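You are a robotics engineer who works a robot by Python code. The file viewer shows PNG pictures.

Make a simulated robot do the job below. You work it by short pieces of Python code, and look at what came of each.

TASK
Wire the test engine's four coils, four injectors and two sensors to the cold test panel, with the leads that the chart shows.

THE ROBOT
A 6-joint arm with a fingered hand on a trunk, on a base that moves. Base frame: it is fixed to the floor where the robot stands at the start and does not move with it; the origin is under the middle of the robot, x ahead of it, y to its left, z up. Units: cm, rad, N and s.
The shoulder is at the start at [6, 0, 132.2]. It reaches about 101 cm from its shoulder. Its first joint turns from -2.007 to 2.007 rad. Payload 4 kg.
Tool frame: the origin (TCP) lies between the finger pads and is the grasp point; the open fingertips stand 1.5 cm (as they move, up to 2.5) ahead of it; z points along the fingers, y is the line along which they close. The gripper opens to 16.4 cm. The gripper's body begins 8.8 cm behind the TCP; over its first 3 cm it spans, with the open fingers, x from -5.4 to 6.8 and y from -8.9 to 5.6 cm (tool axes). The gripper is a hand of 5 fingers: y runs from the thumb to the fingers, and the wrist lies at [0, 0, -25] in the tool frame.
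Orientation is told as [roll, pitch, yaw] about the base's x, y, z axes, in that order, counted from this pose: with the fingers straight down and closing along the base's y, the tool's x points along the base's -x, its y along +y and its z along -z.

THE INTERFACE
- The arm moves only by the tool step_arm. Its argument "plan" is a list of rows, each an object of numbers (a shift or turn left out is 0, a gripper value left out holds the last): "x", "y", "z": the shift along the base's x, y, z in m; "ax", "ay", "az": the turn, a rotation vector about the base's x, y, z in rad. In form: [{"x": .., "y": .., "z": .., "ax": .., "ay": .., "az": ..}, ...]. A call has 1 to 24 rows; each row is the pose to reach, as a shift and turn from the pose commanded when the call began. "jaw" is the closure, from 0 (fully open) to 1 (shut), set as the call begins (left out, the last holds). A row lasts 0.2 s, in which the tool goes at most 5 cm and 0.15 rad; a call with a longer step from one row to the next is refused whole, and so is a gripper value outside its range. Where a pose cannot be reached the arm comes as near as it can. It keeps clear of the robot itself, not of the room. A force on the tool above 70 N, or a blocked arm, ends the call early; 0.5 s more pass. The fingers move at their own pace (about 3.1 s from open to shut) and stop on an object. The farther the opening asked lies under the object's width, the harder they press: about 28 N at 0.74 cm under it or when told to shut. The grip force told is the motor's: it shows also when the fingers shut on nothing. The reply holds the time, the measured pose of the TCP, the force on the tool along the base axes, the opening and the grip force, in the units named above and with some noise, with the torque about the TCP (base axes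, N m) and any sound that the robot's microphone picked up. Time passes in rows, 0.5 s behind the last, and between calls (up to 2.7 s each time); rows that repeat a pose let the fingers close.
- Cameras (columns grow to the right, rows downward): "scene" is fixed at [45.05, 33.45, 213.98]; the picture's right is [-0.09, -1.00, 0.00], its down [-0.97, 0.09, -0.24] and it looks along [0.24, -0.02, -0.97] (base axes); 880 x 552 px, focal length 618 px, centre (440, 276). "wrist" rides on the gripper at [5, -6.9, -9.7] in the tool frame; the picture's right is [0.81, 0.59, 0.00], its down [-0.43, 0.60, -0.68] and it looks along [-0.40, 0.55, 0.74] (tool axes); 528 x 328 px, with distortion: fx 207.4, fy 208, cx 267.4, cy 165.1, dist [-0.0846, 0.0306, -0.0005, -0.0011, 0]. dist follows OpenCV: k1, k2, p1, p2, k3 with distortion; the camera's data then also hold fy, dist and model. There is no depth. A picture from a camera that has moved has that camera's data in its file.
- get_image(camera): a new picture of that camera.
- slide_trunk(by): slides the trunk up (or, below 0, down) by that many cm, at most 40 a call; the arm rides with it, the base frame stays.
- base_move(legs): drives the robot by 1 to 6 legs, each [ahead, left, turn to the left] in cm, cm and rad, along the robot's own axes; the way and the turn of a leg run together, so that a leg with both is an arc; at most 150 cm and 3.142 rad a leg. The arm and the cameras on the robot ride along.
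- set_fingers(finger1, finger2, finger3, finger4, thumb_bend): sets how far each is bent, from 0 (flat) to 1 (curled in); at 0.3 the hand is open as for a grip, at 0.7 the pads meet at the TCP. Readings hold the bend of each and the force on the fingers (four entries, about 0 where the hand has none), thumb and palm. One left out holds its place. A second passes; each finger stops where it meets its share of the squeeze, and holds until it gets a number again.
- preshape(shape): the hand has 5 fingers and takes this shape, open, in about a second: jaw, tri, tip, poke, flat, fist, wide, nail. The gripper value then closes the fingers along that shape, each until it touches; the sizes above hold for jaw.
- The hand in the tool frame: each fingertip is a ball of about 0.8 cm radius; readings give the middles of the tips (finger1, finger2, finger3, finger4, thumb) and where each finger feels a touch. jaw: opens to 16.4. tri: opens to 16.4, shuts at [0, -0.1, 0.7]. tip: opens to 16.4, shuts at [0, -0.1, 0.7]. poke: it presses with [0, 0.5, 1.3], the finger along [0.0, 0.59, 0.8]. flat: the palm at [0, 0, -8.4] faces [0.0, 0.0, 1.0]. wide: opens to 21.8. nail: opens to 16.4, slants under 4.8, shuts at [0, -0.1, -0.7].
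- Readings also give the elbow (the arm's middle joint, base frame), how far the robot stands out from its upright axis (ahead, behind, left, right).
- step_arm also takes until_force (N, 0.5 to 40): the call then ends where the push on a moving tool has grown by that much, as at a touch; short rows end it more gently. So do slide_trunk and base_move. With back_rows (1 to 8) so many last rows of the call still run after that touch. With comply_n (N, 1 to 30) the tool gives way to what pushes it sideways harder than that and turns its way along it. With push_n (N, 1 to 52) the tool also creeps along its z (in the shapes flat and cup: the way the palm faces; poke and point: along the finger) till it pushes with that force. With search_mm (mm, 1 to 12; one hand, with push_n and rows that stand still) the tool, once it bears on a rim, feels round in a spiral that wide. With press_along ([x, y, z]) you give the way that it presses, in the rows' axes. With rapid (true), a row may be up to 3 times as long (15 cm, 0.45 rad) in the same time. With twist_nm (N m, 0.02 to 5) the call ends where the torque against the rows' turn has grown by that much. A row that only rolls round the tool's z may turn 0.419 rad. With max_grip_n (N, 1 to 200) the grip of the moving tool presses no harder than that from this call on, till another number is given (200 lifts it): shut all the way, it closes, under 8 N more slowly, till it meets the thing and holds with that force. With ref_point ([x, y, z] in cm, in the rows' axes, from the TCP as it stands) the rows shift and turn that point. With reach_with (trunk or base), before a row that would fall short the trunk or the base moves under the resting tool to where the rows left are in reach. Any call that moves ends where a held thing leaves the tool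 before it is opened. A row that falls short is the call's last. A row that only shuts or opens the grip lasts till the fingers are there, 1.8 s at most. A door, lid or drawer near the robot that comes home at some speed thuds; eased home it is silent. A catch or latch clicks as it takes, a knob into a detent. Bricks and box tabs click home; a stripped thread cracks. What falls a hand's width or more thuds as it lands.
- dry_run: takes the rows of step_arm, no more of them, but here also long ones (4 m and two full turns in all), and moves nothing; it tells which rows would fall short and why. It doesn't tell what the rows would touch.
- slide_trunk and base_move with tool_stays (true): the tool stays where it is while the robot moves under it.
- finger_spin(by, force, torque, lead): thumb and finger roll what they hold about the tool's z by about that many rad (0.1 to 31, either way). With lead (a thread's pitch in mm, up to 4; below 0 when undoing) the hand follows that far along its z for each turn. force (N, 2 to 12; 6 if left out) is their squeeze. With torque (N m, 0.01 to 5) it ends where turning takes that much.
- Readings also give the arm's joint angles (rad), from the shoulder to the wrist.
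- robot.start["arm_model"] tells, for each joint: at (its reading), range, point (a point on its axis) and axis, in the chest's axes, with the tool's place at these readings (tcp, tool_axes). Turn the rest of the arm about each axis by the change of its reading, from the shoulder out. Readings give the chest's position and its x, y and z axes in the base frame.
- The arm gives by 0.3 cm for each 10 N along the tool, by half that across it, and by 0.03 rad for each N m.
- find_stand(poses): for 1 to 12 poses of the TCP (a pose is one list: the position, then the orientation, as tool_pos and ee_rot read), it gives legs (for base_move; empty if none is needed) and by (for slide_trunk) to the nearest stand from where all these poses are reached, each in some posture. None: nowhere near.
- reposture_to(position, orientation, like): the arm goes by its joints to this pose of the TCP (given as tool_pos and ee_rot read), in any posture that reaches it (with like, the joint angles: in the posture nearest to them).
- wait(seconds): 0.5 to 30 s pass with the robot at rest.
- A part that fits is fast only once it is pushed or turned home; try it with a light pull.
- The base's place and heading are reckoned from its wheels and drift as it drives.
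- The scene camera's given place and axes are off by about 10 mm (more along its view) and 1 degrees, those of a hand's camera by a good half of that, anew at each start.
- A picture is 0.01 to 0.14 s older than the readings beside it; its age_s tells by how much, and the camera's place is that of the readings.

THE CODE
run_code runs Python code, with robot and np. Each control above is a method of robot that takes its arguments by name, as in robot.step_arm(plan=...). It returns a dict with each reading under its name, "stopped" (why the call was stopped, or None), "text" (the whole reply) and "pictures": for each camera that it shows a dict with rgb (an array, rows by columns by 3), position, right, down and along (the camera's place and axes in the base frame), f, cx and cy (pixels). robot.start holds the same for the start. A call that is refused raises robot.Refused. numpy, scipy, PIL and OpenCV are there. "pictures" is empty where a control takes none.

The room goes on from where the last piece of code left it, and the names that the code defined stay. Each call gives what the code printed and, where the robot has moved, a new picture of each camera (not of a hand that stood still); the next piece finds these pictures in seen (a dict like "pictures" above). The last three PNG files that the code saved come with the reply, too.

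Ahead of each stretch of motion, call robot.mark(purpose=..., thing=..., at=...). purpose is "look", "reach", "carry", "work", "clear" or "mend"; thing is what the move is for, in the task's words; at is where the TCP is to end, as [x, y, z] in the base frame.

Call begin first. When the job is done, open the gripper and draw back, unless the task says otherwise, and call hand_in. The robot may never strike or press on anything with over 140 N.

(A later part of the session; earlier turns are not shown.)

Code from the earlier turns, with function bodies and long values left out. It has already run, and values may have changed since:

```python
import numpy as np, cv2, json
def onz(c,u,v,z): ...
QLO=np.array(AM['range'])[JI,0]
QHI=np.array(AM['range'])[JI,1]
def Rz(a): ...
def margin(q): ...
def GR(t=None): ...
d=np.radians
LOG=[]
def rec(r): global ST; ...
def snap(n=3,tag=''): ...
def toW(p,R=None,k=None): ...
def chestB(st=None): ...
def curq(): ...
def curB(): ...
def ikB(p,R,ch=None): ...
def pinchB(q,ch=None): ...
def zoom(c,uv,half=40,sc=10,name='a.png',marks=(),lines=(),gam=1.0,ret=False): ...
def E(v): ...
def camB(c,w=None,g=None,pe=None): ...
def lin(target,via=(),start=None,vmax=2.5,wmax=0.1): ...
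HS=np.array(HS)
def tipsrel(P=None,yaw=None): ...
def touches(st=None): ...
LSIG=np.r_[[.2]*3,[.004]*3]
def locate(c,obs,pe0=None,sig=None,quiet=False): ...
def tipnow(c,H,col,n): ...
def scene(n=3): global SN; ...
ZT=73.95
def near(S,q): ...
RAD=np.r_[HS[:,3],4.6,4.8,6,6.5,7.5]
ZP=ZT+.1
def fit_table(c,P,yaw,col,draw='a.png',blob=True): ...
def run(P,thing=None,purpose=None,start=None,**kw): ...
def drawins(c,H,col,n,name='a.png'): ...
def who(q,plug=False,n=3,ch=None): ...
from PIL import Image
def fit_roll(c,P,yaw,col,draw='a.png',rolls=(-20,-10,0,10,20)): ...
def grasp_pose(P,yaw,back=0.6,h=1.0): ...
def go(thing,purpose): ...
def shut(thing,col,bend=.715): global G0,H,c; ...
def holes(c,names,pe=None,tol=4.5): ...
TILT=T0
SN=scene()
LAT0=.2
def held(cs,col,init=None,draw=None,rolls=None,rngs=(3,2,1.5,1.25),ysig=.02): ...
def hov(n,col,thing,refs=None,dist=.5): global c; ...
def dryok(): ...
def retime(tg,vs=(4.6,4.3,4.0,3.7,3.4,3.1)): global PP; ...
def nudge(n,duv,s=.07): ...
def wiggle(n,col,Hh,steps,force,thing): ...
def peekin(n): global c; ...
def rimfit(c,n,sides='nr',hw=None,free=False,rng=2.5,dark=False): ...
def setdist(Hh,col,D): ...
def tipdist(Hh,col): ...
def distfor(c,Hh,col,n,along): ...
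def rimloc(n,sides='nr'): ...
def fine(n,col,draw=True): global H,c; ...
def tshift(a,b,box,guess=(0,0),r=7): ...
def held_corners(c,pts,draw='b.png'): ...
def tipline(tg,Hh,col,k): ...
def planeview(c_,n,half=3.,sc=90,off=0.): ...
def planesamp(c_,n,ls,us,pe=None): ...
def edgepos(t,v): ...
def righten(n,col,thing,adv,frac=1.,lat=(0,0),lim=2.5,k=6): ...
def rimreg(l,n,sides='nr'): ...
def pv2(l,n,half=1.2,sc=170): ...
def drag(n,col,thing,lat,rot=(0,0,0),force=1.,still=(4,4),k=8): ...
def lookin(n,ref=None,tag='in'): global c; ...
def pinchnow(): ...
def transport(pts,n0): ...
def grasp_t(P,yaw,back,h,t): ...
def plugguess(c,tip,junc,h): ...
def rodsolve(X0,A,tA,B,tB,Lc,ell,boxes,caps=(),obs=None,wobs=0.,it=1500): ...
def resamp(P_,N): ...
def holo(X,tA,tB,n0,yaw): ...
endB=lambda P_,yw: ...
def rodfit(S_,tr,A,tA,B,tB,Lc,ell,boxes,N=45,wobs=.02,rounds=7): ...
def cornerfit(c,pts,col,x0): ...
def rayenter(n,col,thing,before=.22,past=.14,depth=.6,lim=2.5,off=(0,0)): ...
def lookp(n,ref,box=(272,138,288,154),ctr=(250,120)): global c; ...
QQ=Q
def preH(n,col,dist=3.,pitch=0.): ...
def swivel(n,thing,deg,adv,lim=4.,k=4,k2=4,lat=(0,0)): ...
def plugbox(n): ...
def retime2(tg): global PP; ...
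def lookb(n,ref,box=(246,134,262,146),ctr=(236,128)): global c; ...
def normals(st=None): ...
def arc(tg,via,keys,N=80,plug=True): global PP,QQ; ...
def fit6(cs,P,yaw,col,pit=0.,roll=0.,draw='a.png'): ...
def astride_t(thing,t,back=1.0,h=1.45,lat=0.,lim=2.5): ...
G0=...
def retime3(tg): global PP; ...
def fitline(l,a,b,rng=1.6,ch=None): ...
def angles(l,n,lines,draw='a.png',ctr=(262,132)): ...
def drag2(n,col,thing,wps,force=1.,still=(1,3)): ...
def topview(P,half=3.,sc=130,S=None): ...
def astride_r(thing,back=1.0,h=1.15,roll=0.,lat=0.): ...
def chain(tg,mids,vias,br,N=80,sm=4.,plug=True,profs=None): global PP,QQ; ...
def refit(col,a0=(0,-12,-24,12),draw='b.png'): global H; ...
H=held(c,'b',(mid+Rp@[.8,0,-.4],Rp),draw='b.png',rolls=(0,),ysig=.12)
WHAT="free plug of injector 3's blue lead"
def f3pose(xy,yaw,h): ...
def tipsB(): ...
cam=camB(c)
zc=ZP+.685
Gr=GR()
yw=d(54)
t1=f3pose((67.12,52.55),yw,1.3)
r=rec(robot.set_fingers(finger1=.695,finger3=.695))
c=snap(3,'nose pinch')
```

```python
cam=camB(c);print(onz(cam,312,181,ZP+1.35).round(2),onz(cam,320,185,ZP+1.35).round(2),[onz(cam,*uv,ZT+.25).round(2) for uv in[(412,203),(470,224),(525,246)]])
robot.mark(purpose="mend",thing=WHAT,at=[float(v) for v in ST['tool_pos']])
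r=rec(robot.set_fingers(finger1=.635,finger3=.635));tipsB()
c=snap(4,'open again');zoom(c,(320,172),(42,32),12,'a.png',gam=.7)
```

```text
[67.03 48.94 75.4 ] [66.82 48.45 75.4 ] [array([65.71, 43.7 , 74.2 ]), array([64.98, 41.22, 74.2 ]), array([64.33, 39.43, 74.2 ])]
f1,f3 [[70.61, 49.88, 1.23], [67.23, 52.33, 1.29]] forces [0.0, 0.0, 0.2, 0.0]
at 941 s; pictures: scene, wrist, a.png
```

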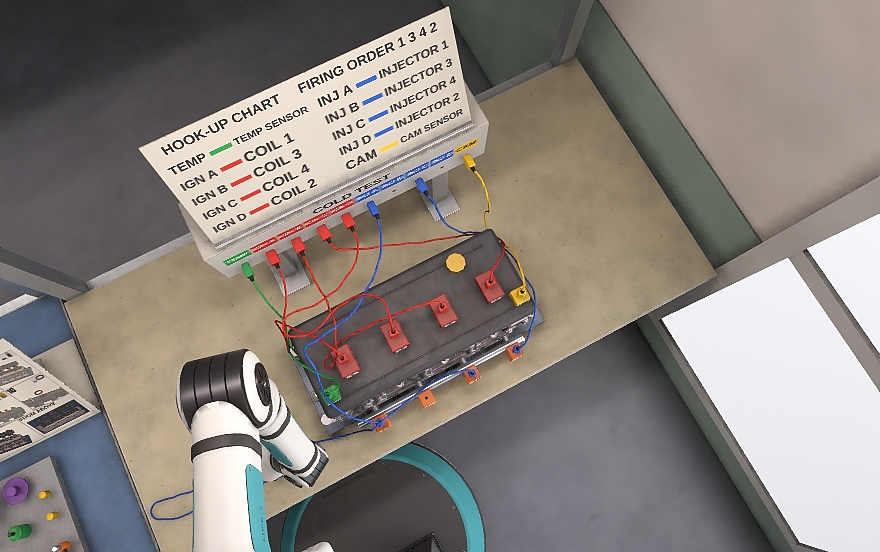

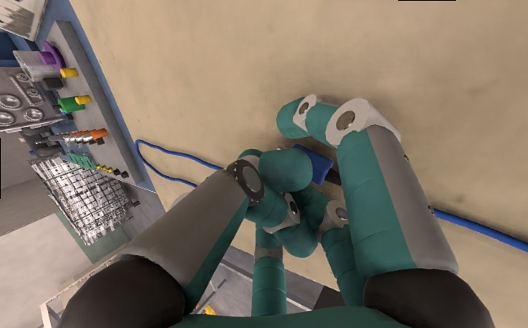

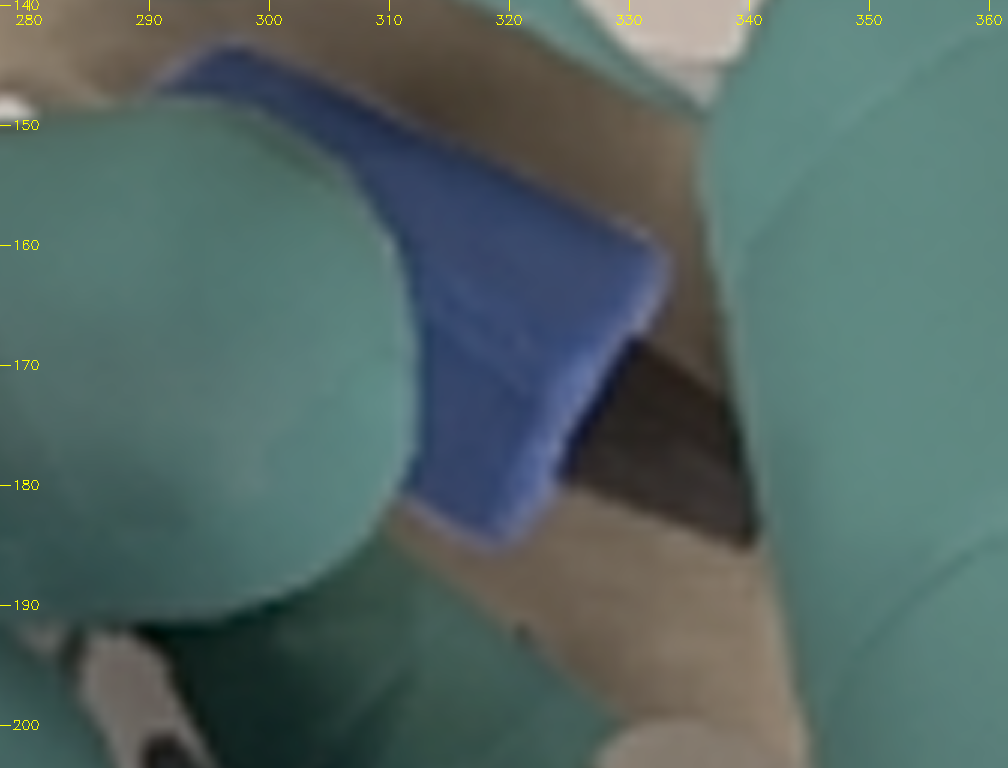

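```python
cam=camB(c)
print('nose corner',onz(cam,297,143,ZP+.1).round(2),'rear corner',onz(cam,333.5,161,ZP+.1).round(2),'top left rear',onz(cam,319,185,ZP+1.3).round(2))
for P_,y_ in (([68.0,49.6,0],62),([67.8,49.7,0],65)):
    Pq,yq,rq=fit_roll(c,np.array(P_),d(y_),'b',draw='a.png',rolls=(-30,-15,0,15,30))
```

```text
nose corner [68.99 50.33 74.15] rear corner [67.87 47.98 74.15] top left rear [66.78 48.55 75.35]
fit [68.01 49.47] yaw,roll [ 65.2 -35.3] score 36
fit [68.   49.49] yaw,roll [65.4 55.4] score 36
at 941 s; pictures: a.png
```

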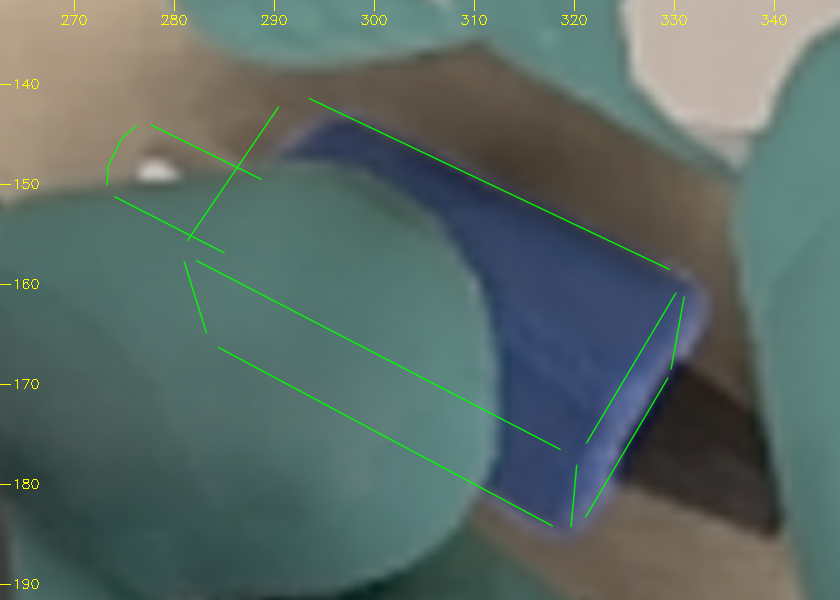

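```python
def f3pose(xy,yaw,h,t=None):
    T=np.array(ST['fingertips']);half=np.linalg.norm(T[0]-T[2])/2
    return grasp_t(np.array([xy[0],xy[1],0])+Rz(yaw)@[0,-half,0],yaw,0.,h,TILT if t is None else t)
PLUG=np.array([67.88,49.45,ZT+.7]);PYAW=d(64.5)
W=[((66.95,51.9),57,1.36,35.5),((66.7,51.4),60,1.36,34),((66.5,50.85),62,1.33,33),((66.3,50.3),63,1.3,32),((66.1,49.8),64,1.26,32),((65.95,49.4),64,1.24,32)]
P=[f3pose(xy,d(y_),h_,d(t_)) for xy,y_,h_,t_ in W]
print([[w for w in who(near(ikB(*p),curq()),n=3) if w[1]!='table'][0] for p in P])
robot.mark(purpose="reach",thing=WHAT,at=[float(v) for v in toW(P[-1][0])])
r=run(P,until_force=4);tipsB();q=tipsrel()
c=snap(4,'astride P1b');zoom(c,(290,155),(60,45),8,'a.png',gam=.7)
```

```text
[(3.7, 'engine', 26), (3.1, 'engine', 26), (2.7, 'engine', 26), (2.5, 'engine', 26), (2.1, 'engine', 26), (1.9, 'engine', 26)]
f1,f3 [[69.59, 47.73, 1.24], [65.82, 49.49, 1.29]] forces [0.0, 0.0, 4.1, 0.0]
tips f1,f3 (fwd,left,above table) [[-0.82, -2.28, 1.24], [-0.85, 1.88, 1.29]]
at 943 s; pictures: scene, wrist, a.png
```

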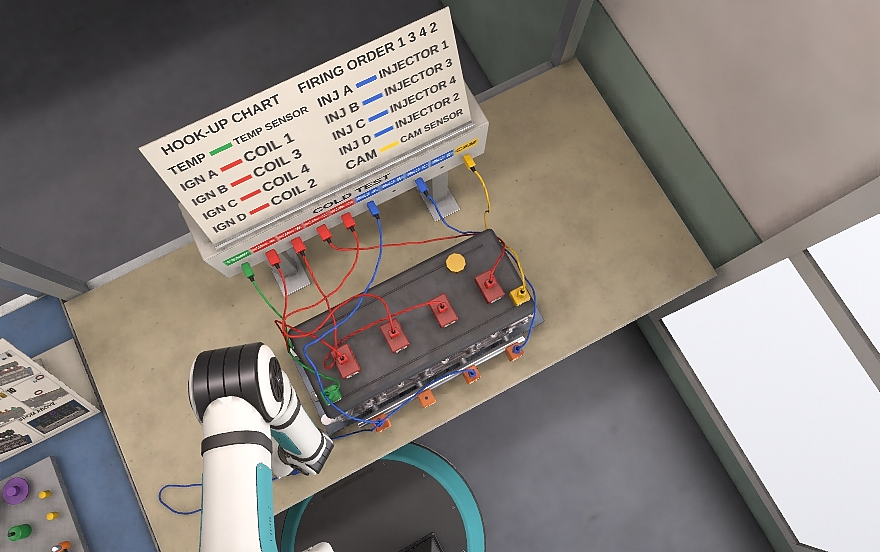

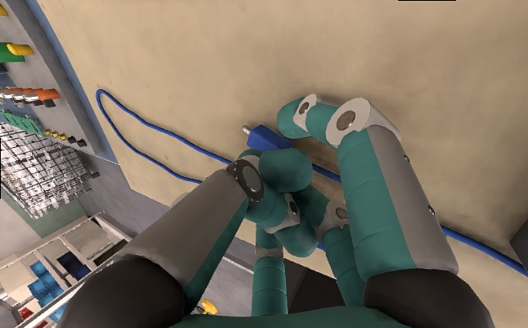

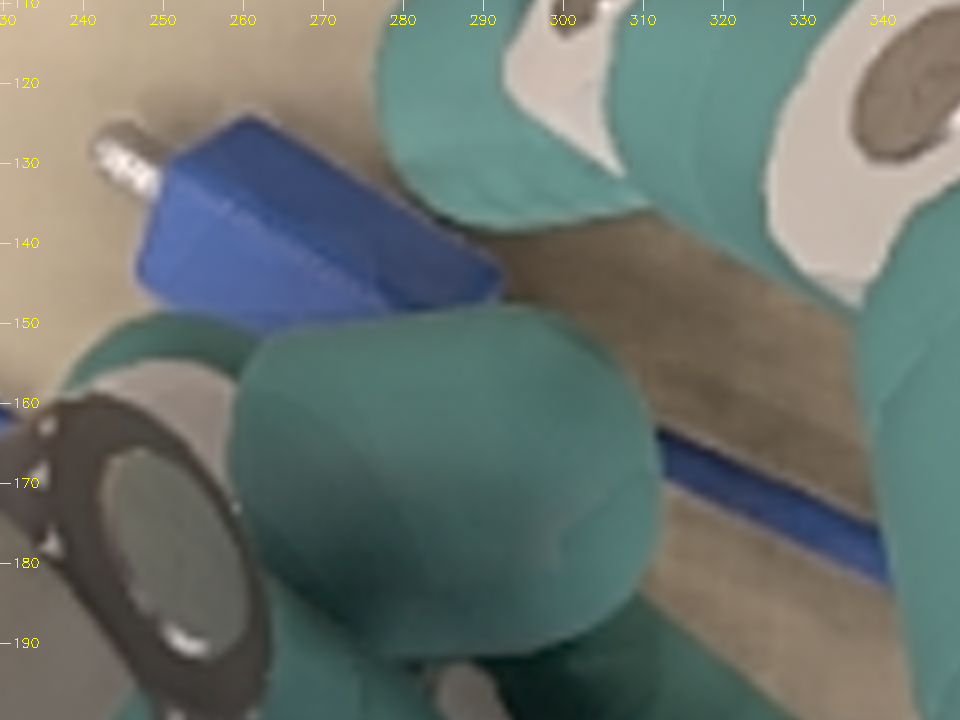

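```python
PLUG,PYAW=fit_table(c,PLUG,PYAW,'b',draw='a.png',blob=False);q=tipsrel()
p,R=curB();t=touches(ST);print([None if x is None else (p+R@np.array(x)-[0,0,ZT]).round(2) for x in t],ST['bend'],ST['force'] if 'force' in ST else [k for k in ST])
```

```text
table fit [67.74 49.59] yaw 63.8 n 67 med 0.08
tips f1,f3 (fwd,left,above table) [[-0.85, -2.48, 1.24], [-0.93, 1.68, 1.29]]
[None, None, array([63.93, 49.  ,  1.41]), None, None] [0.63, 0.82, 0.64, 0.89, 1.0] ['stopped', 'text', 'clock', 'tool_pos', 'ee_rot', 'wrist_force', 'ft_torque', 'grip_width', 'grip_force', 'shape', 'bend', 'finger forces', 'fingertips', 'touch', 'joint angles', 'elbow', "joints allow a turn about the tool's z of", 'trunk travel left (down, up)', 'robot x, y, heading', 'stands out', 'chest position', 'chest axes', 'pictures']
at 943 s; pictures: a.png
```

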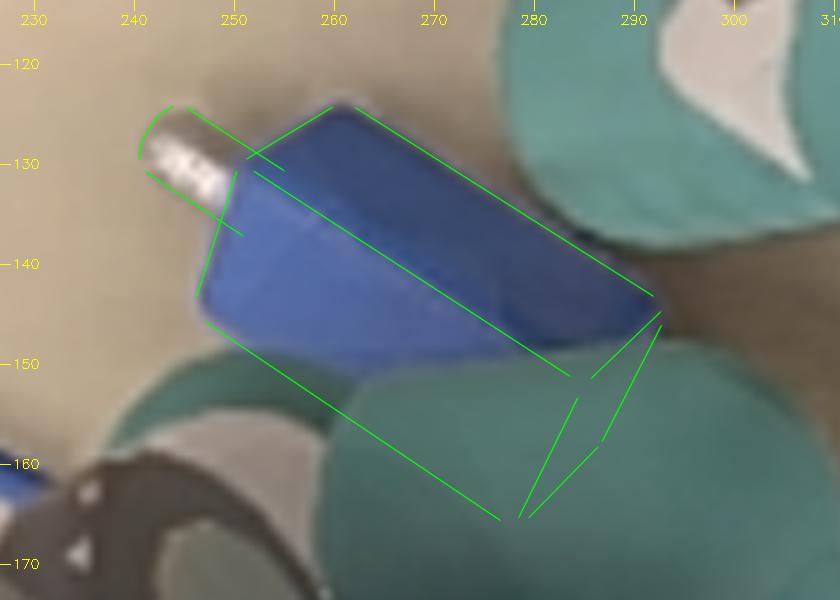

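```python
p1,R1=grasp_t(PLUG+Rz(PYAW)@[0,-.45,0],PYAW,1.0,1.27,d(30));ctr=PLUG*[1,1,0]+[0,0,ZT+1.27]+Rz(PYAW)@[-1,0,0];Q=E(Rz(PYAW)[:,0]*d(3));tg=(ctr+Q@(p1-ctr),Q@R1)
r=run([tg],WHAT,"reach");q=tipsrel();print(ST['finger forces'][:4])
if max(ST['finger forces'][0],ST['finger forces'][2])<.6 and q[:,2].mean()<1.42:
    shut(WHAT,'b');print(normals());H=held(c,'b',H,draw='a.png',rolls=(0,),ysig=.06)
```

```text
tips f1,f3 (fwd,left,above table) [[-1.03, -2.63, 1.07], [-1.13, 1.78, 1.12]]
[0.0, 0.0, 1.3, 0.0]
at 944 s; pictures: scene, wrist
```

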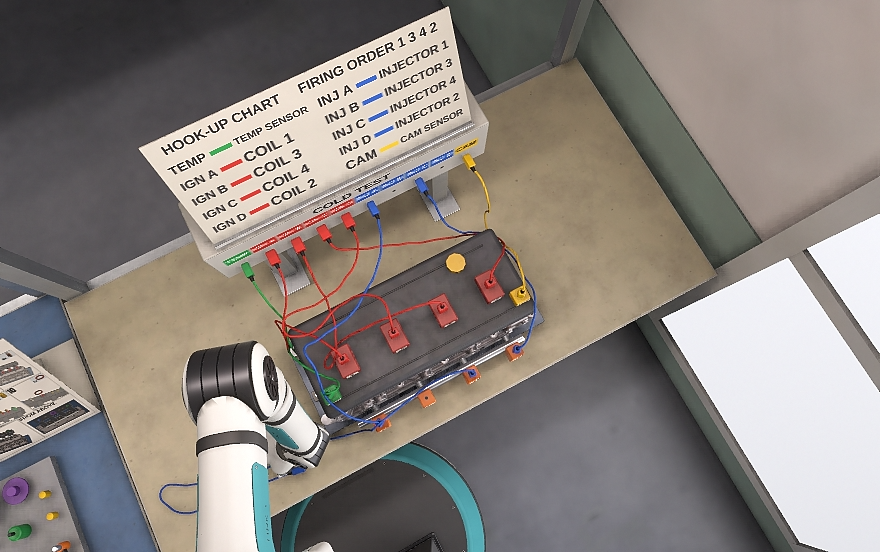

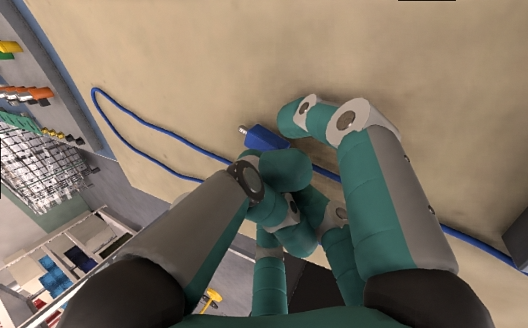

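```python
p,R=curB();r=run([(p+Rz(PYAW)@[.08,0,.2],R)],WHAT,"reach");q=tipsrel();print(ST['finger forces'][:4])
if max(ST['finger forces'][0],ST['finger forces'][2])<.6 and q[:,2].mean()<1.42:
    shut(WHAT,'b');print(normals());H=held(c,'b',H,draw='a.png',rolls=(0,),ysig=.06)
```

```text
tips f1,f3 (fwd,left,above table) [[-0.9, -2.55, 1.31], [-0.93, 1.59, 1.66]]
[0.0, 0.1, 0.0, 0.0]
at 944 s; pictures: scene, wrist
```

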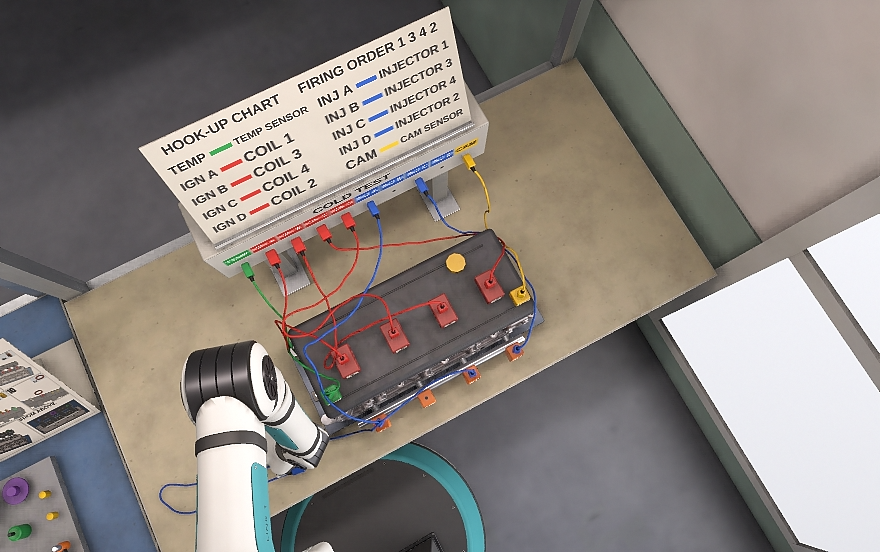

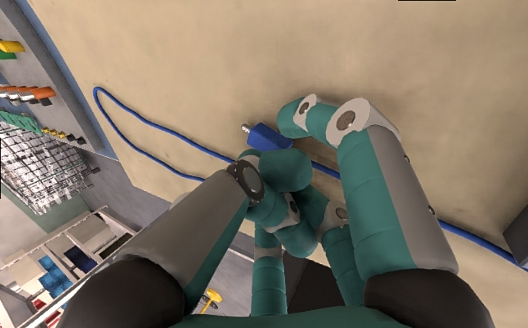

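```python
Pn=PLUG+Rz(PYAW)@[0,-.45-.85,0]
W=[(PLUG+Rz(PYAW)@[0,-.9,0],1.44),(PLUG+Rz(PYAW)@[0,-1.25,0],1.38),(Pn,1.27)]
P=[grasp_t(P_,PYAW,.95,h_,d(30)) for P_,h_ in W];print([w for w in who(near(ikB(*P[-1]),curq()),n=3) if w[1]!='table'][0])
r=run(P,WHAT,"reach");print(ST['finger forces'][:4])
c=snap(4,'astride P1b 2');PLUG,PYAW,rl=fit_roll(c,PLUG+Rz(PYAW)@[0,-.7,0],PYAW,'b',draw='a.png',rolls=(-10,0,10));q=tipsrel()
```

```text
(2.2, 'engine', 26)
[0.0, 0.1, 2.2, 0.0]
fit [68.41 49.34] yaw,roll [64.1 -0.3] score 46
tips f1,f3 (fwd,left,above table) [[-1.02, -2.83, 1.29], [-0.96, 1.47, 1.18]]
at 946 s; pictures: scene, wrist, a.png
```

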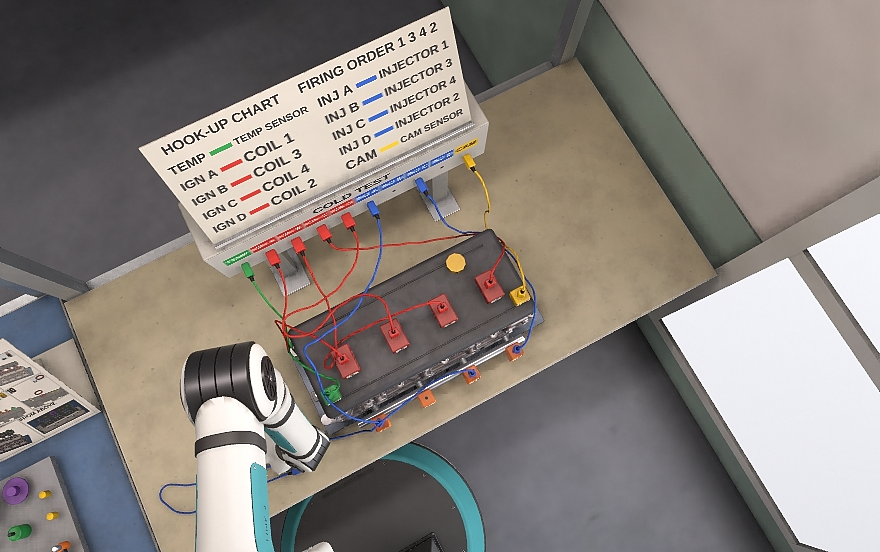

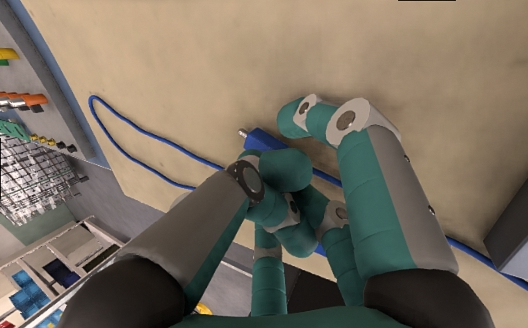

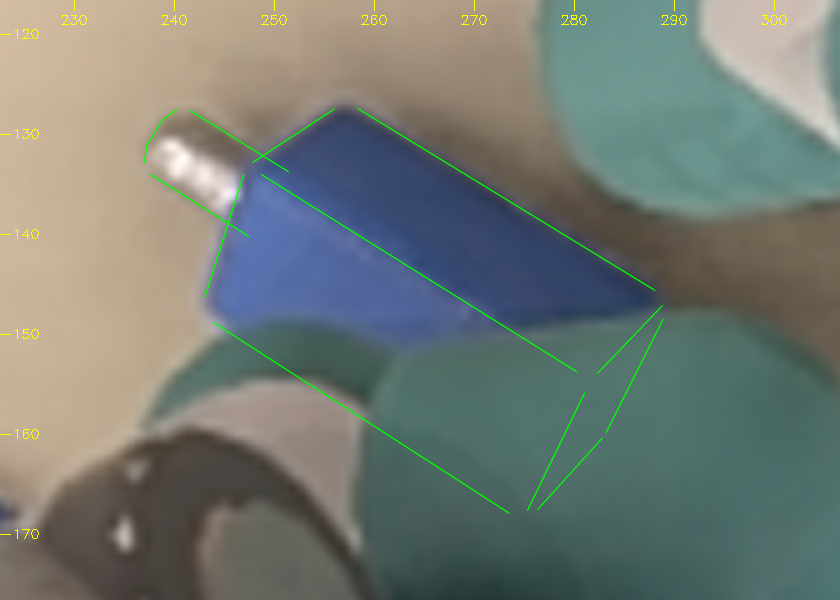

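```python
p,R=curB();t=touches(ST);print([None if x is None else (p+R@np.array(x)-[0,0,ZT]).round(2) for x in t],ST['bend'],ST['wrist_force']);tipsB()
scene();Image.fromarray(topview(np.array([64.,48.,ZT+.8]),half=8,sc=50)).save('a.png');zoom(c,(290,225),(70,50),7,'b.png',gam=.6)
```

```text
[None, None, array([64.61, 48.46,  1.54]), None, None] [0.63, 0.82, 0.63, 0.89, 1.0] [-0.9, 0.0, 2.9]
f1,f3 [[70.51, 47.18, 1.29], [66.67, 49.11, 1.18]] forces [0.0, 0.1, 2.2, 0.0]
at 946 s; pictures: a.png, b.png
```

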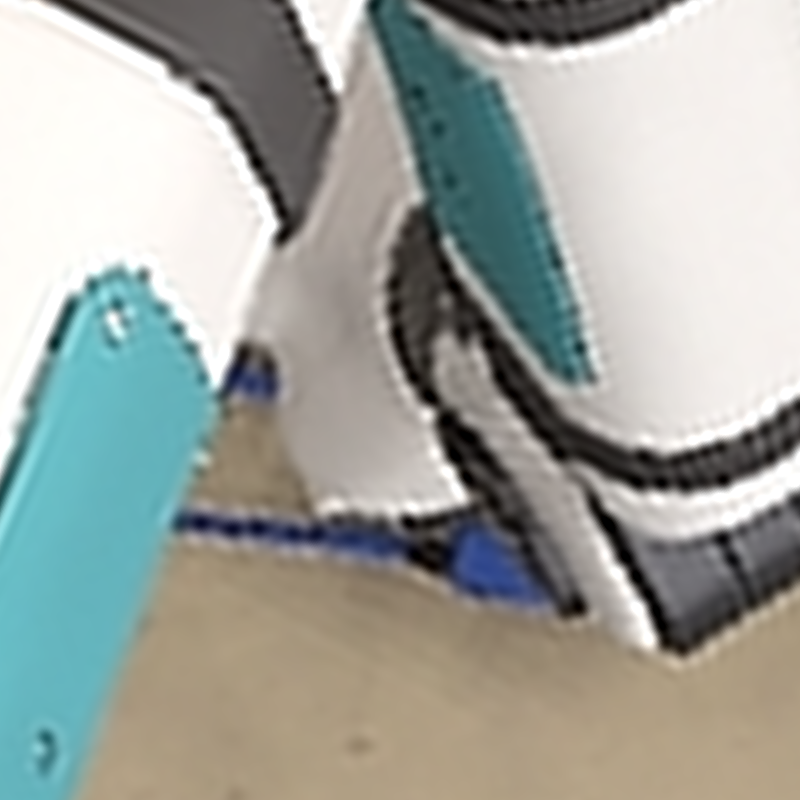

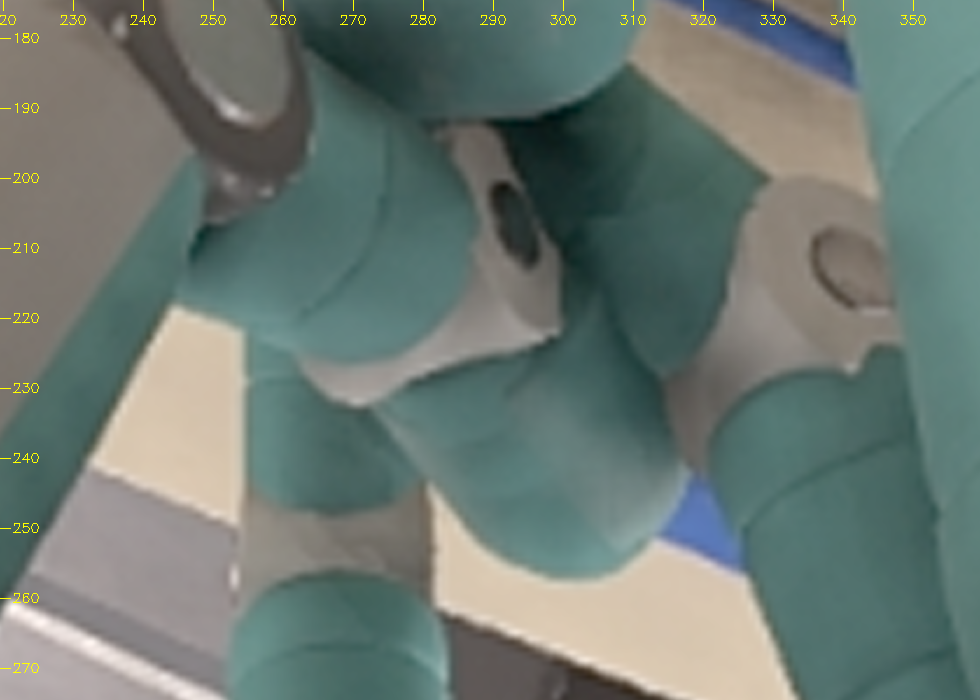

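```python
robot.mark(purpose="reach",thing=WHAT,at=[float(v) for v in ST['tool_pos']])
r=rec(robot.set_fingers(finger1=.655,finger3=.655));print(r['bend'],r['finger forces'][:4])
c=snap(4,'narrow');PLUG,PYAW,rl=fit_roll(c,PLUG+Rz(PYAW)@[0,-.4,0],PYAW,'b',draw='a.png',rolls=(-10,0,10));q=tipsrel()
```

```text
[0.64, 0.82, 0.64, 0.89, 1.0] [0.0, 0.0, 0.6, 0.0]
fit [68.8  49.04] yaw,roll [62.3 33.5] score 18
tips f1,f3 (fwd,left,above table) [[-0.71, -2.04, 1.24], [-0.78, 1.57, 1.21]]
at 947 s; pictures: scene, wrist, a.png
```

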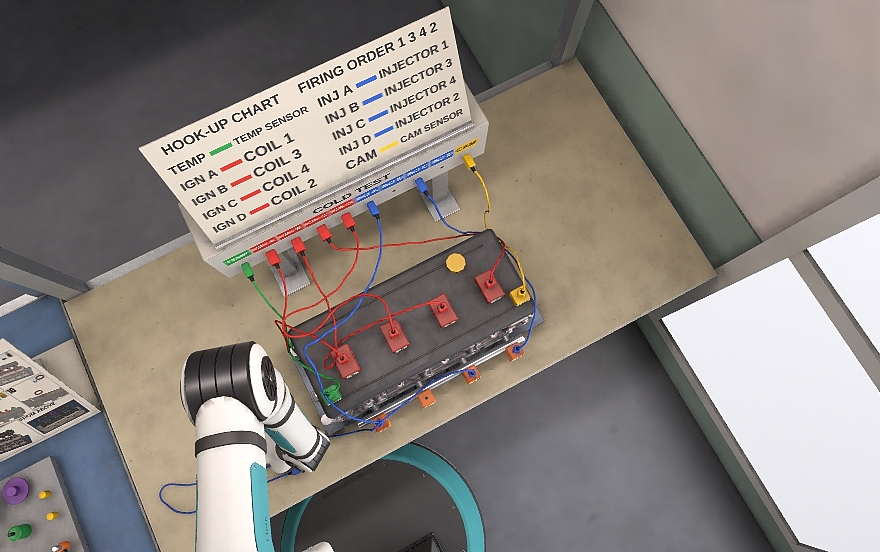

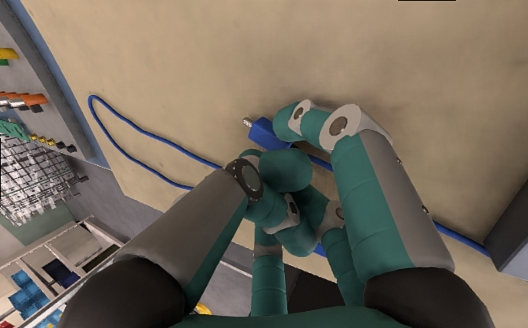

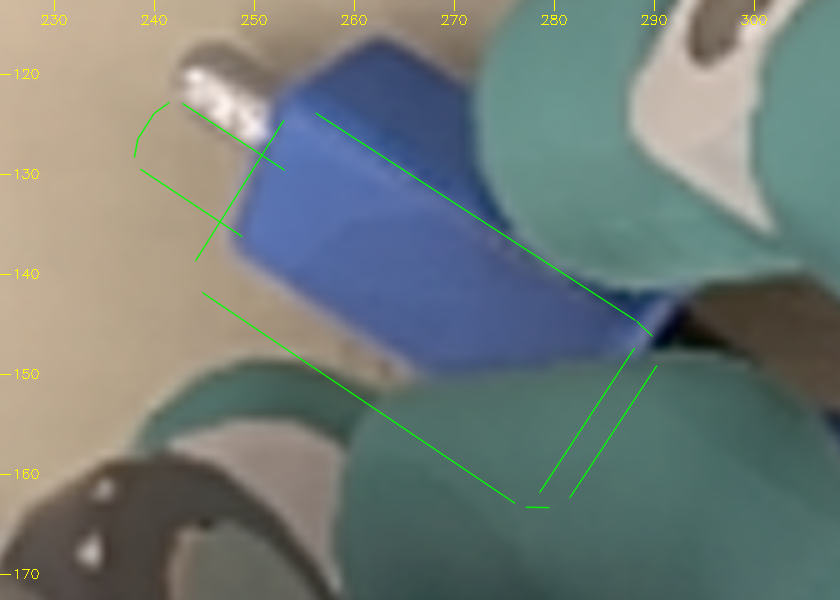

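```python
PLUG,PYAW=fit_table(c,PLUG+Rz(PYAW)@[0,-.5,0],d(62),'b',draw=None,blob=False);q=tipsrel()
if abs(PYAW-d(64))<d(6) and -1.25<q[:,0].mean()<-.6:
    shut(WHAT,'b');print(normals());H=held(c,'b',H,draw='a.png',rolls=(0,),ysig=.06)
```

```text
table fit [69.24 48.82] yaw 63.4 n 61 med 0.23
tips f1,f3 (fwd,left,above table) [[-0.75, -1.53, 1.24], [-0.74, 2.08, 1.21]]
bend [0.65, 0.66] fingers [5.7, 0.0, 5.5, 0.0]
tips f1,f3 (fwd,left,above table) [[-0.5, -1.08, 1.18], [-0.43, 1.33, 1.19]]
held: centre [ 0.79  0.02 -0.36] roll,pitch,yaw [ 0.6 -2.8  1.2] sd [2.2 2.  1.4] tip [ 3.09  0.07 -0.24] score 35
([[0.06, 0.51, 0.06], [0.1, -0.53, 0.06]], np.float64(2.41))
held: centre [ 0.9  0.2 -0.6] roll,pitch,yaw [ 0.2 -3.6  0.3] tip [ 3.2   0.21 -0.46] score 35
at 948 s; pictures: scene, wrist, a.png
```

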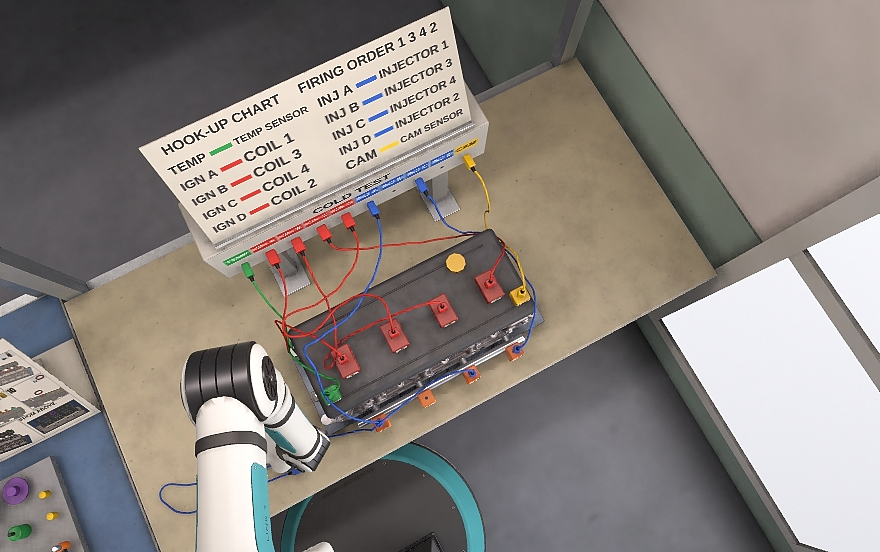

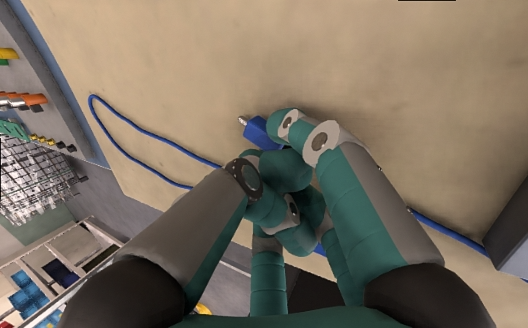

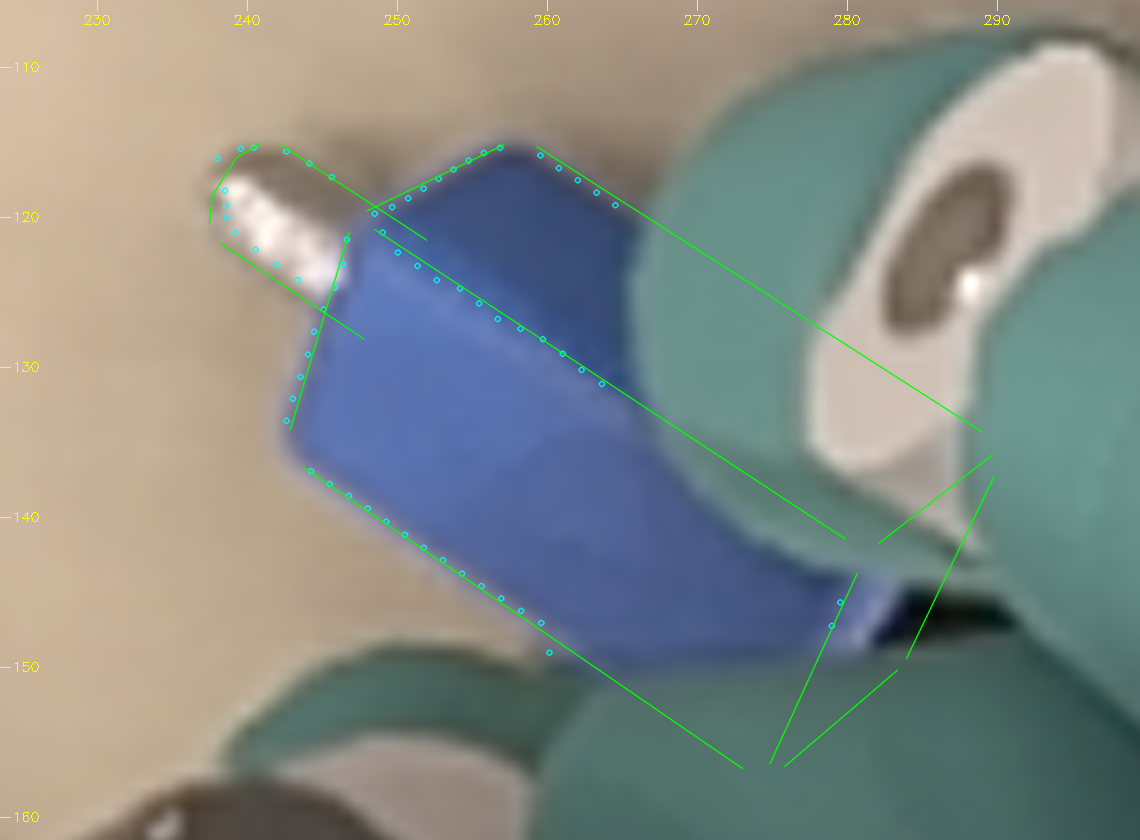

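```python
px=[(261,467),(230,478),(200,487),(175,496),(155,504),(150,513),(157,520),(175,518),(200,506),(240,490),(270,479),(290,473)]
X=np.array([onz(SN,u,v,ZT+.2) for u,v in px]);print('cord length',np.linalg.norm(np.diff(X,axis=0),axis=1).sum().round(1))
SK='pINJB';TH_="blue plug of injector 3's lead into INJ B";tg=preH(SK,'b',3.)
Rg=curB()[1]@GR();y0=np.degrees(np.arctan2(Rg[1,0],Rg[0,0]));pt0=np.degrees(-np.arcsin(Rg[2,0]));Rg1=tg[1]@GR();y1=np.degrees(np.arctan2(Rg1[1,0],Rg1[0,0]));pt1=np.degrees(-np.arcsin(Rg1[2,0]));print(y0,pt0,y1,pt1,np.degrees(np.arctan2(Rg1[2,1],Rg1[2,2])))
print([(q.round(2).tolist(),round(margin(q),2)) for q in ikB(*tg)])
p0=pinchnow()
via=[p0+[0,.8,8],[68,49.5,100],[68,43,119],[69,29,133.5],[73,13,139],[81,2,136],[88,0,122]]
arc(tg,via,[(0,y0,pt0,0),(.1,y0,3,0),(.3,62,-14,0),(.5,50,-28,0),(.68,14,-30,0),(.84,0,-18,0),(1,y1,pt1,0)])
print(QQ[::8].round(2))
```

```text
cord length 58.1
63.675814334545585 6.948619013223797 -0.3270880449220552 3.633472869803032 -0.20371649672441103
[([0.85, 1.06, 1.48, 1.18, 0.45, 1.88], 0.96), ([0.85, 1.06, 1.48, -1.96, -0.45, -1.26], 0.91)]
min clear 0.21 at 0 (sphere 4), margin -0.01, min|j6| 0.46, rows 32
[69, 49, 75]:0.2 [69, 49, 86]:4.8 [68, 49, 99]:7.6 [68, 46, 113]:8.6 [68, 39, 124]:12.2 [69, 29, 133]:17.8 [72, 17, 138]:23.7 [77, 5, 138]:22.7 [84, 1, 131]:12.1 [89, 0, 118]:4.2 [91, 1, 106]:2.1
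[0.31 1.67 1.79 2.21 0.66 0.06] -> [0.85 1.07 1.47 1.18 0.46 1.89] end err [ 0. -0.  0.] 0.2 32 rows; margins [0.65, 0.48, 0.19, 0.03, 0.05, 0.02, 0.03, 0.24, 0.55, 0.76, 0.96]
[[0.31 1.67 1.79 2.21 0.66 0.06]
 [0.34 1.39 2.09 2.13 0.71 0.11]
 [0.45 1.06 2.38 1.91 0.79 0.2 ]
 [0.68 0.68 2.53 1.46 0.88 0.53]
 [0.94 0.39 2.52 1.09 1.14 0.87]
 [1.14 0.28 2.34 0.99 1.39 1.11]
 [1.27 0.27 2.19 1.15 1.38 1.31]
 [1.23 0.39 2.02 1.4  1.17 1.42]
 [1.08 0.54 1.9  1.53 0.87 1.48]
 [0.96 0.8  1.72 1.52 0.65 1.52]
 [0.85 1.07 1.47 1.18 0.46 1.89]]
at 948 s; pictures: none, as the robot has not moved
```

```python
print(QLO.round(2),QHI.round(2))
via=[p0+[.5,.8,8],[71,50,99],[73,44,116],[73.5,31,128],[76,15,134],[82,2,132],[88,0,121]]
arc(tg,via,[(0,y0,pt0,0),(.1,y0,3,0),(.3,66,-14,0),(.5,52,-26,0),(.68,18,-28,0),(.84,2,-18,0),(1,y1,pt1,0)])
print(QQ[::8].round(2));print([round(float(np.linalg.norm(pinchB(q,chestB())-[60.9,2.8,89.3])),1) for q in QQ[::8]]);print([who(q,plug=True,n=1)[0] for q in QQ[-16::3]])
```

```text
[-1.95 -0.31  0.03 -2.86 -1.41 -3.  ] [1.95 2.71 2.57 2.86 1.41 3.  ]
min clear 0.21 at 0 (sphere 4), margin 0.11, min|j6| 0.46, rows 30
[69, 49, 75]:0.2 [70, 49, 86]:4.5 [71, 50, 98]:7.9 [72, 47, 110]:10.8 [73, 41, 120]:15.1 [74, 31, 128]:18.7 [75, 19, 133]:22.8 [79, 7, 133]:20.8 [84, 1, 129]:11.5 [89, 0, 118]:4.2 [91, 1, 106]:2.1
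[0.31 1.67 1.79 2.21 0.66 0.06] -> [0.85 1.07 1.47 1.18 0.46 1.89] end err [ 0. -0.  0.] 0.2 30 rows; margins [0.65, 0.51, 0.29, 0.19, 0.18, 0.14, 0.13, 0.26, 0.52, 0.75, 0.96]
[[0.31 1.67 1.79 2.21 0.66 0.06]
 [0.32 1.41 2.05 2.12 0.71 0.13]
 [0.4  1.1  2.28 1.88 0.78 0.29]
 [0.56 0.79 2.38 1.47 0.89 0.59]
 [0.77 0.55 2.38 1.2  1.08 0.86]
 [1.   0.43 2.28 1.09 1.27 1.05]
 [1.15 0.37 2.18 1.2  1.28 1.23]
 [1.19 0.48 2.01 1.38 1.15 1.35]
 [1.09 0.6  1.86 1.5  0.89 1.46]
 [0.97 0.83 1.7  1.52 0.67 1.5 ]
 [0.85 1.07 1.47 1.18 0.46 1.89]]
[48.5, 47.6, 49.0, 50.3, 50.5, 49.5, 49.1, 47.8, 46.3, 40.1, 34.6]
[(15.7, 'chart1', 27), (11.5, 'chart1', 27), (8.1, 'panel', 27), (5.0, 'panel', 27), (3.9, 'panel', 27), (2.1, 'B4', 0)]
at 948 s; pictures: none, as the robot has not moved
```

```python
r=go(TH_,"carry");print(normals())
c=snap(4,'pre '+SK);refit('b');ob=holes(c,['pINJA','pINJB','pINJC','pINJD']);zoom(c,(250,125),(70,50),7,'a.png',gam=.8)
```

```text
at [0.85 1.05 1.5  1.19 0.45 1.86] off [-0.19  0.15 -0.09] fingers 4.7 4.7 []
([[0.13, 0.5, -0.01], [0.0, -0.54, -0.15]], np.float64(2.56))
held: centre [ 1.05  0.2  -0.79] roll,pitch,yaw [ 5.8 -4.2 -3.9] tip [ 3.34  0.04 -0.62] score 40
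pINJA [203.6 144.2] pred [199.2 148.3] area 66 REJECTED
pINJB [208.   94.9] pred [206.8  95.6] area 36 
pINJC [213.1  16. ] pred [219.2  16.8] area 104 REJECTED
at 956 s; pictures: scene, wrist, b.png, a.png
```

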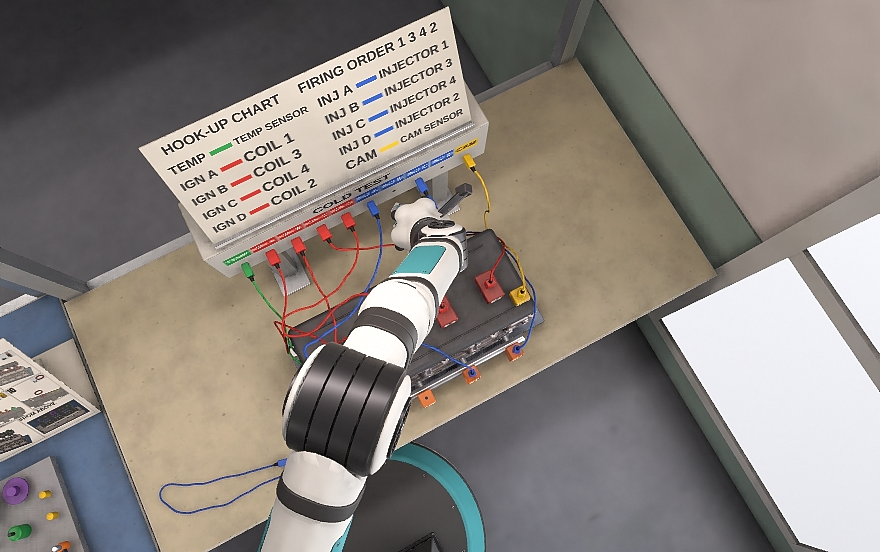

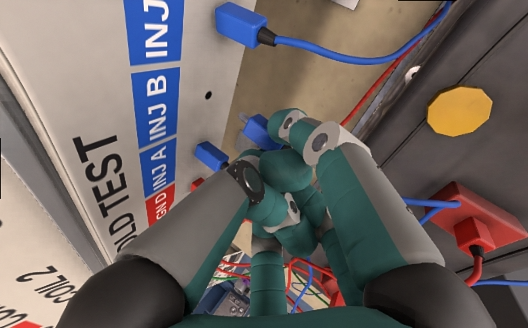

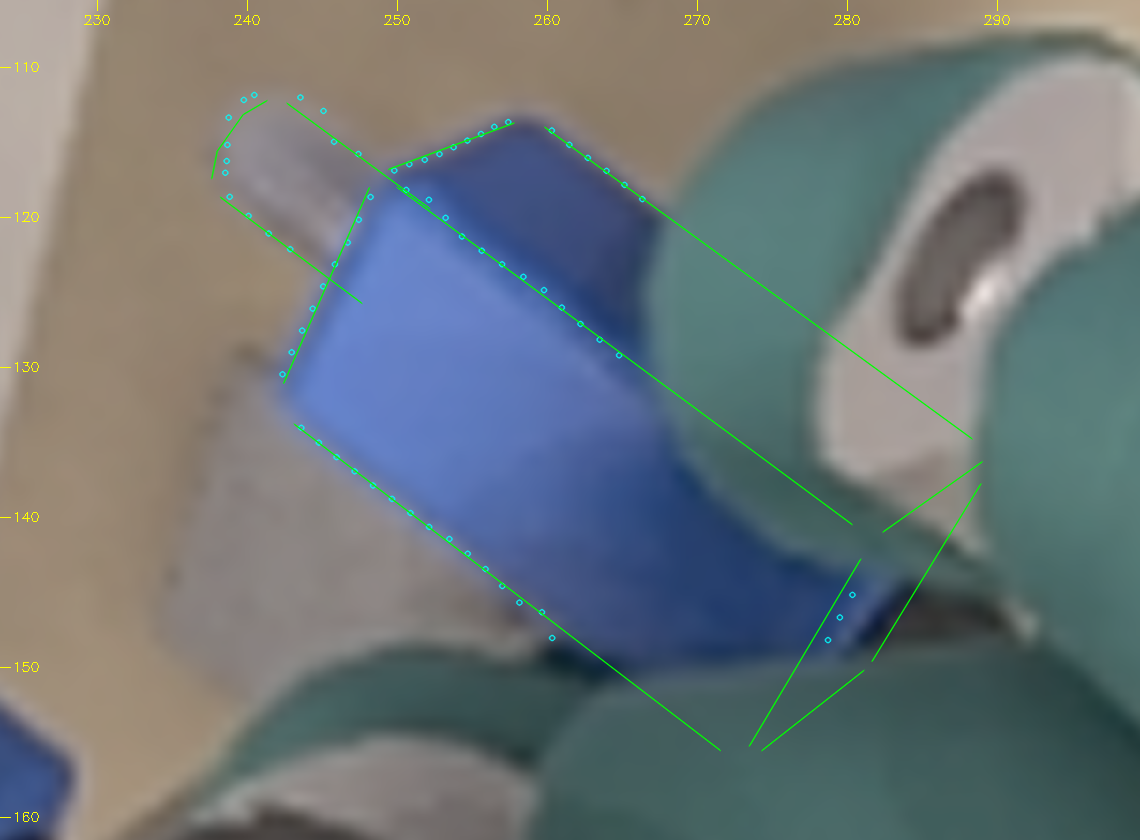

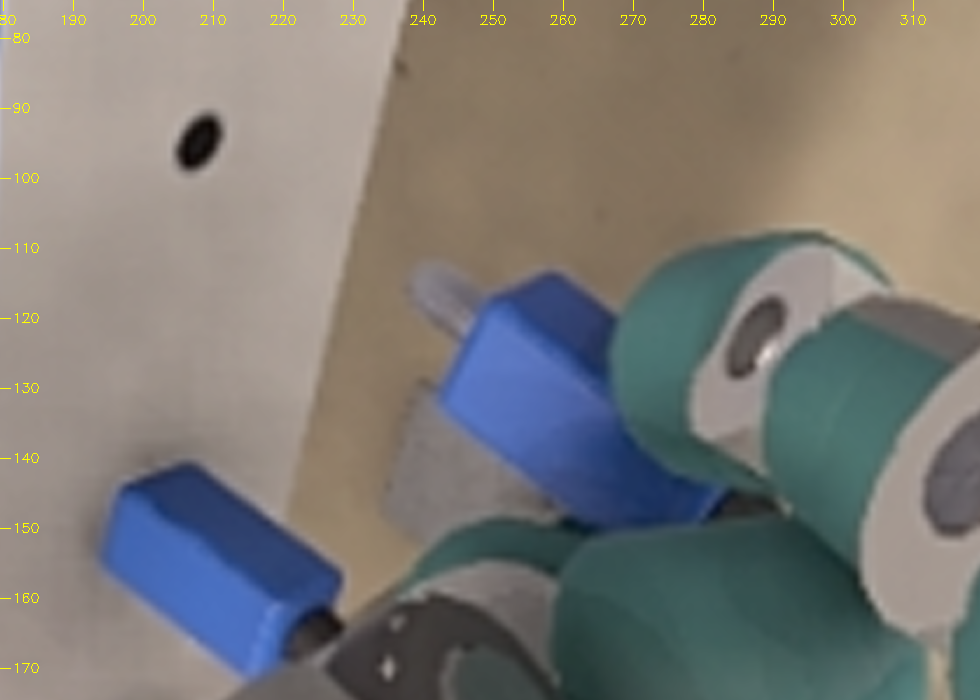

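```python
print(LSIG,LAT0)
locate(c,ob);tipnow(c,H,'b',SK)
print([(l['tag'],np.round(l['pe'][:3],2).tolist(),np.degrees(l['pe'][3:]).round(2).tolist()) for l in LOG if 'pe' in l and ('pINJA' in l['tag'] or 'pIGND' in l['tag'] or 'pINJC' in l['tag'])][:14])
```

```text
[0.2 0.2 0.2 0.  0.  0. ] 0.2
pose error [0.04 0.06 0.07] [ 0.   -0.01  0.01] res [-0.  0.]
tip in socket frame (along,left,up) [-3.03  0.09 -0.19] roll,pitch,yaw [ 5.3 -0.5 -3.9]
[('feed pINJC', [0.04, -0.08, 0.12], [0.01, -0.06, 0.13]), ('drive pINJC', [-0.1, -0.21, 0.09], [-0.0, -0.02, -0.01]), ('firm pINJC', [-0.11, -0.2, 0.09], [-0.0, -0.02, -0.01]), ('hover pINJC', [-0.02, -0.16, -0.02], [-0.02, 0.06, -0.07]), ('feed pINJC', [-0.04, -0.09, -0.04], [0.02, 0.07, -0.04]), ('feed pINJC', [-0.01, -0.09, -0.02], [0.0, 0.06, 0.0]), ('centre pINJC', [-0.02, -0.09, -0.01], [0.01, 0.05, 0.02]), ('centre2 pINJC', [-0.01, -0.11, 0.0], [0.0, 0.04, 0.02]), ('push8 pINJC', [0.01, -0.09, 0.01], [-0.0, 0.04, 0.05]), ('push15 pINJC', [-0.07, -0.08, -0.03], [0.03, 0.07, -0.01]), ('push15b pINJC', [0.0, -0.07, 0.01], [0.0, 0.04, 0.05]), ('pre pIGND', [-0.05, -0.04, 0.03], [-0.04, -0.0, 0.05]), ('hover pIGND', [-0.05, -0.01, 0.04], [-0.04, -0.01, 0.08]), ('in pIGND', [-0.05, -0.01, 0.04], [-0.04, -0.01, 0.08])]
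at 956 s; pictures: none, as the robot has not moved
```

```python
hov(SK,'b',TH_,[SK],dist=.55);print(normals());H0=H;H=held(c,'b',H,rolls=(0,),ysig=.06);tipnow(c,H,'b',SK);drawins(c,H,'b',SK)
```

```text
pINJB [235.1 112.5] pred [235.9 111.8] area 27 
tip in socket frame (along,left,up) [-0.49 -0.06  0.  ] roll,pitch,yaw [ 5.7 -0.1 -0.3]
fingers [4.7, 0.1, 4.7, 0.0]
([[0.02, 0.58, 0.03], [0.09, -0.6, -0.19]], np.float64(2.56))
held: centre [ 1.07  0.2  -0.8 ] roll,pitch,yaw [ 6.5 -5.1 -4.9] tip [ 3.35  0.   -0.6 ] score 46
tip in socket frame (along,left,up) [-0.48 -0.09  0.03] roll,pitch,yaw [ 6.4 -1.1 -1.3]
at 957 s; pictures: scene, wrist, a.png
```

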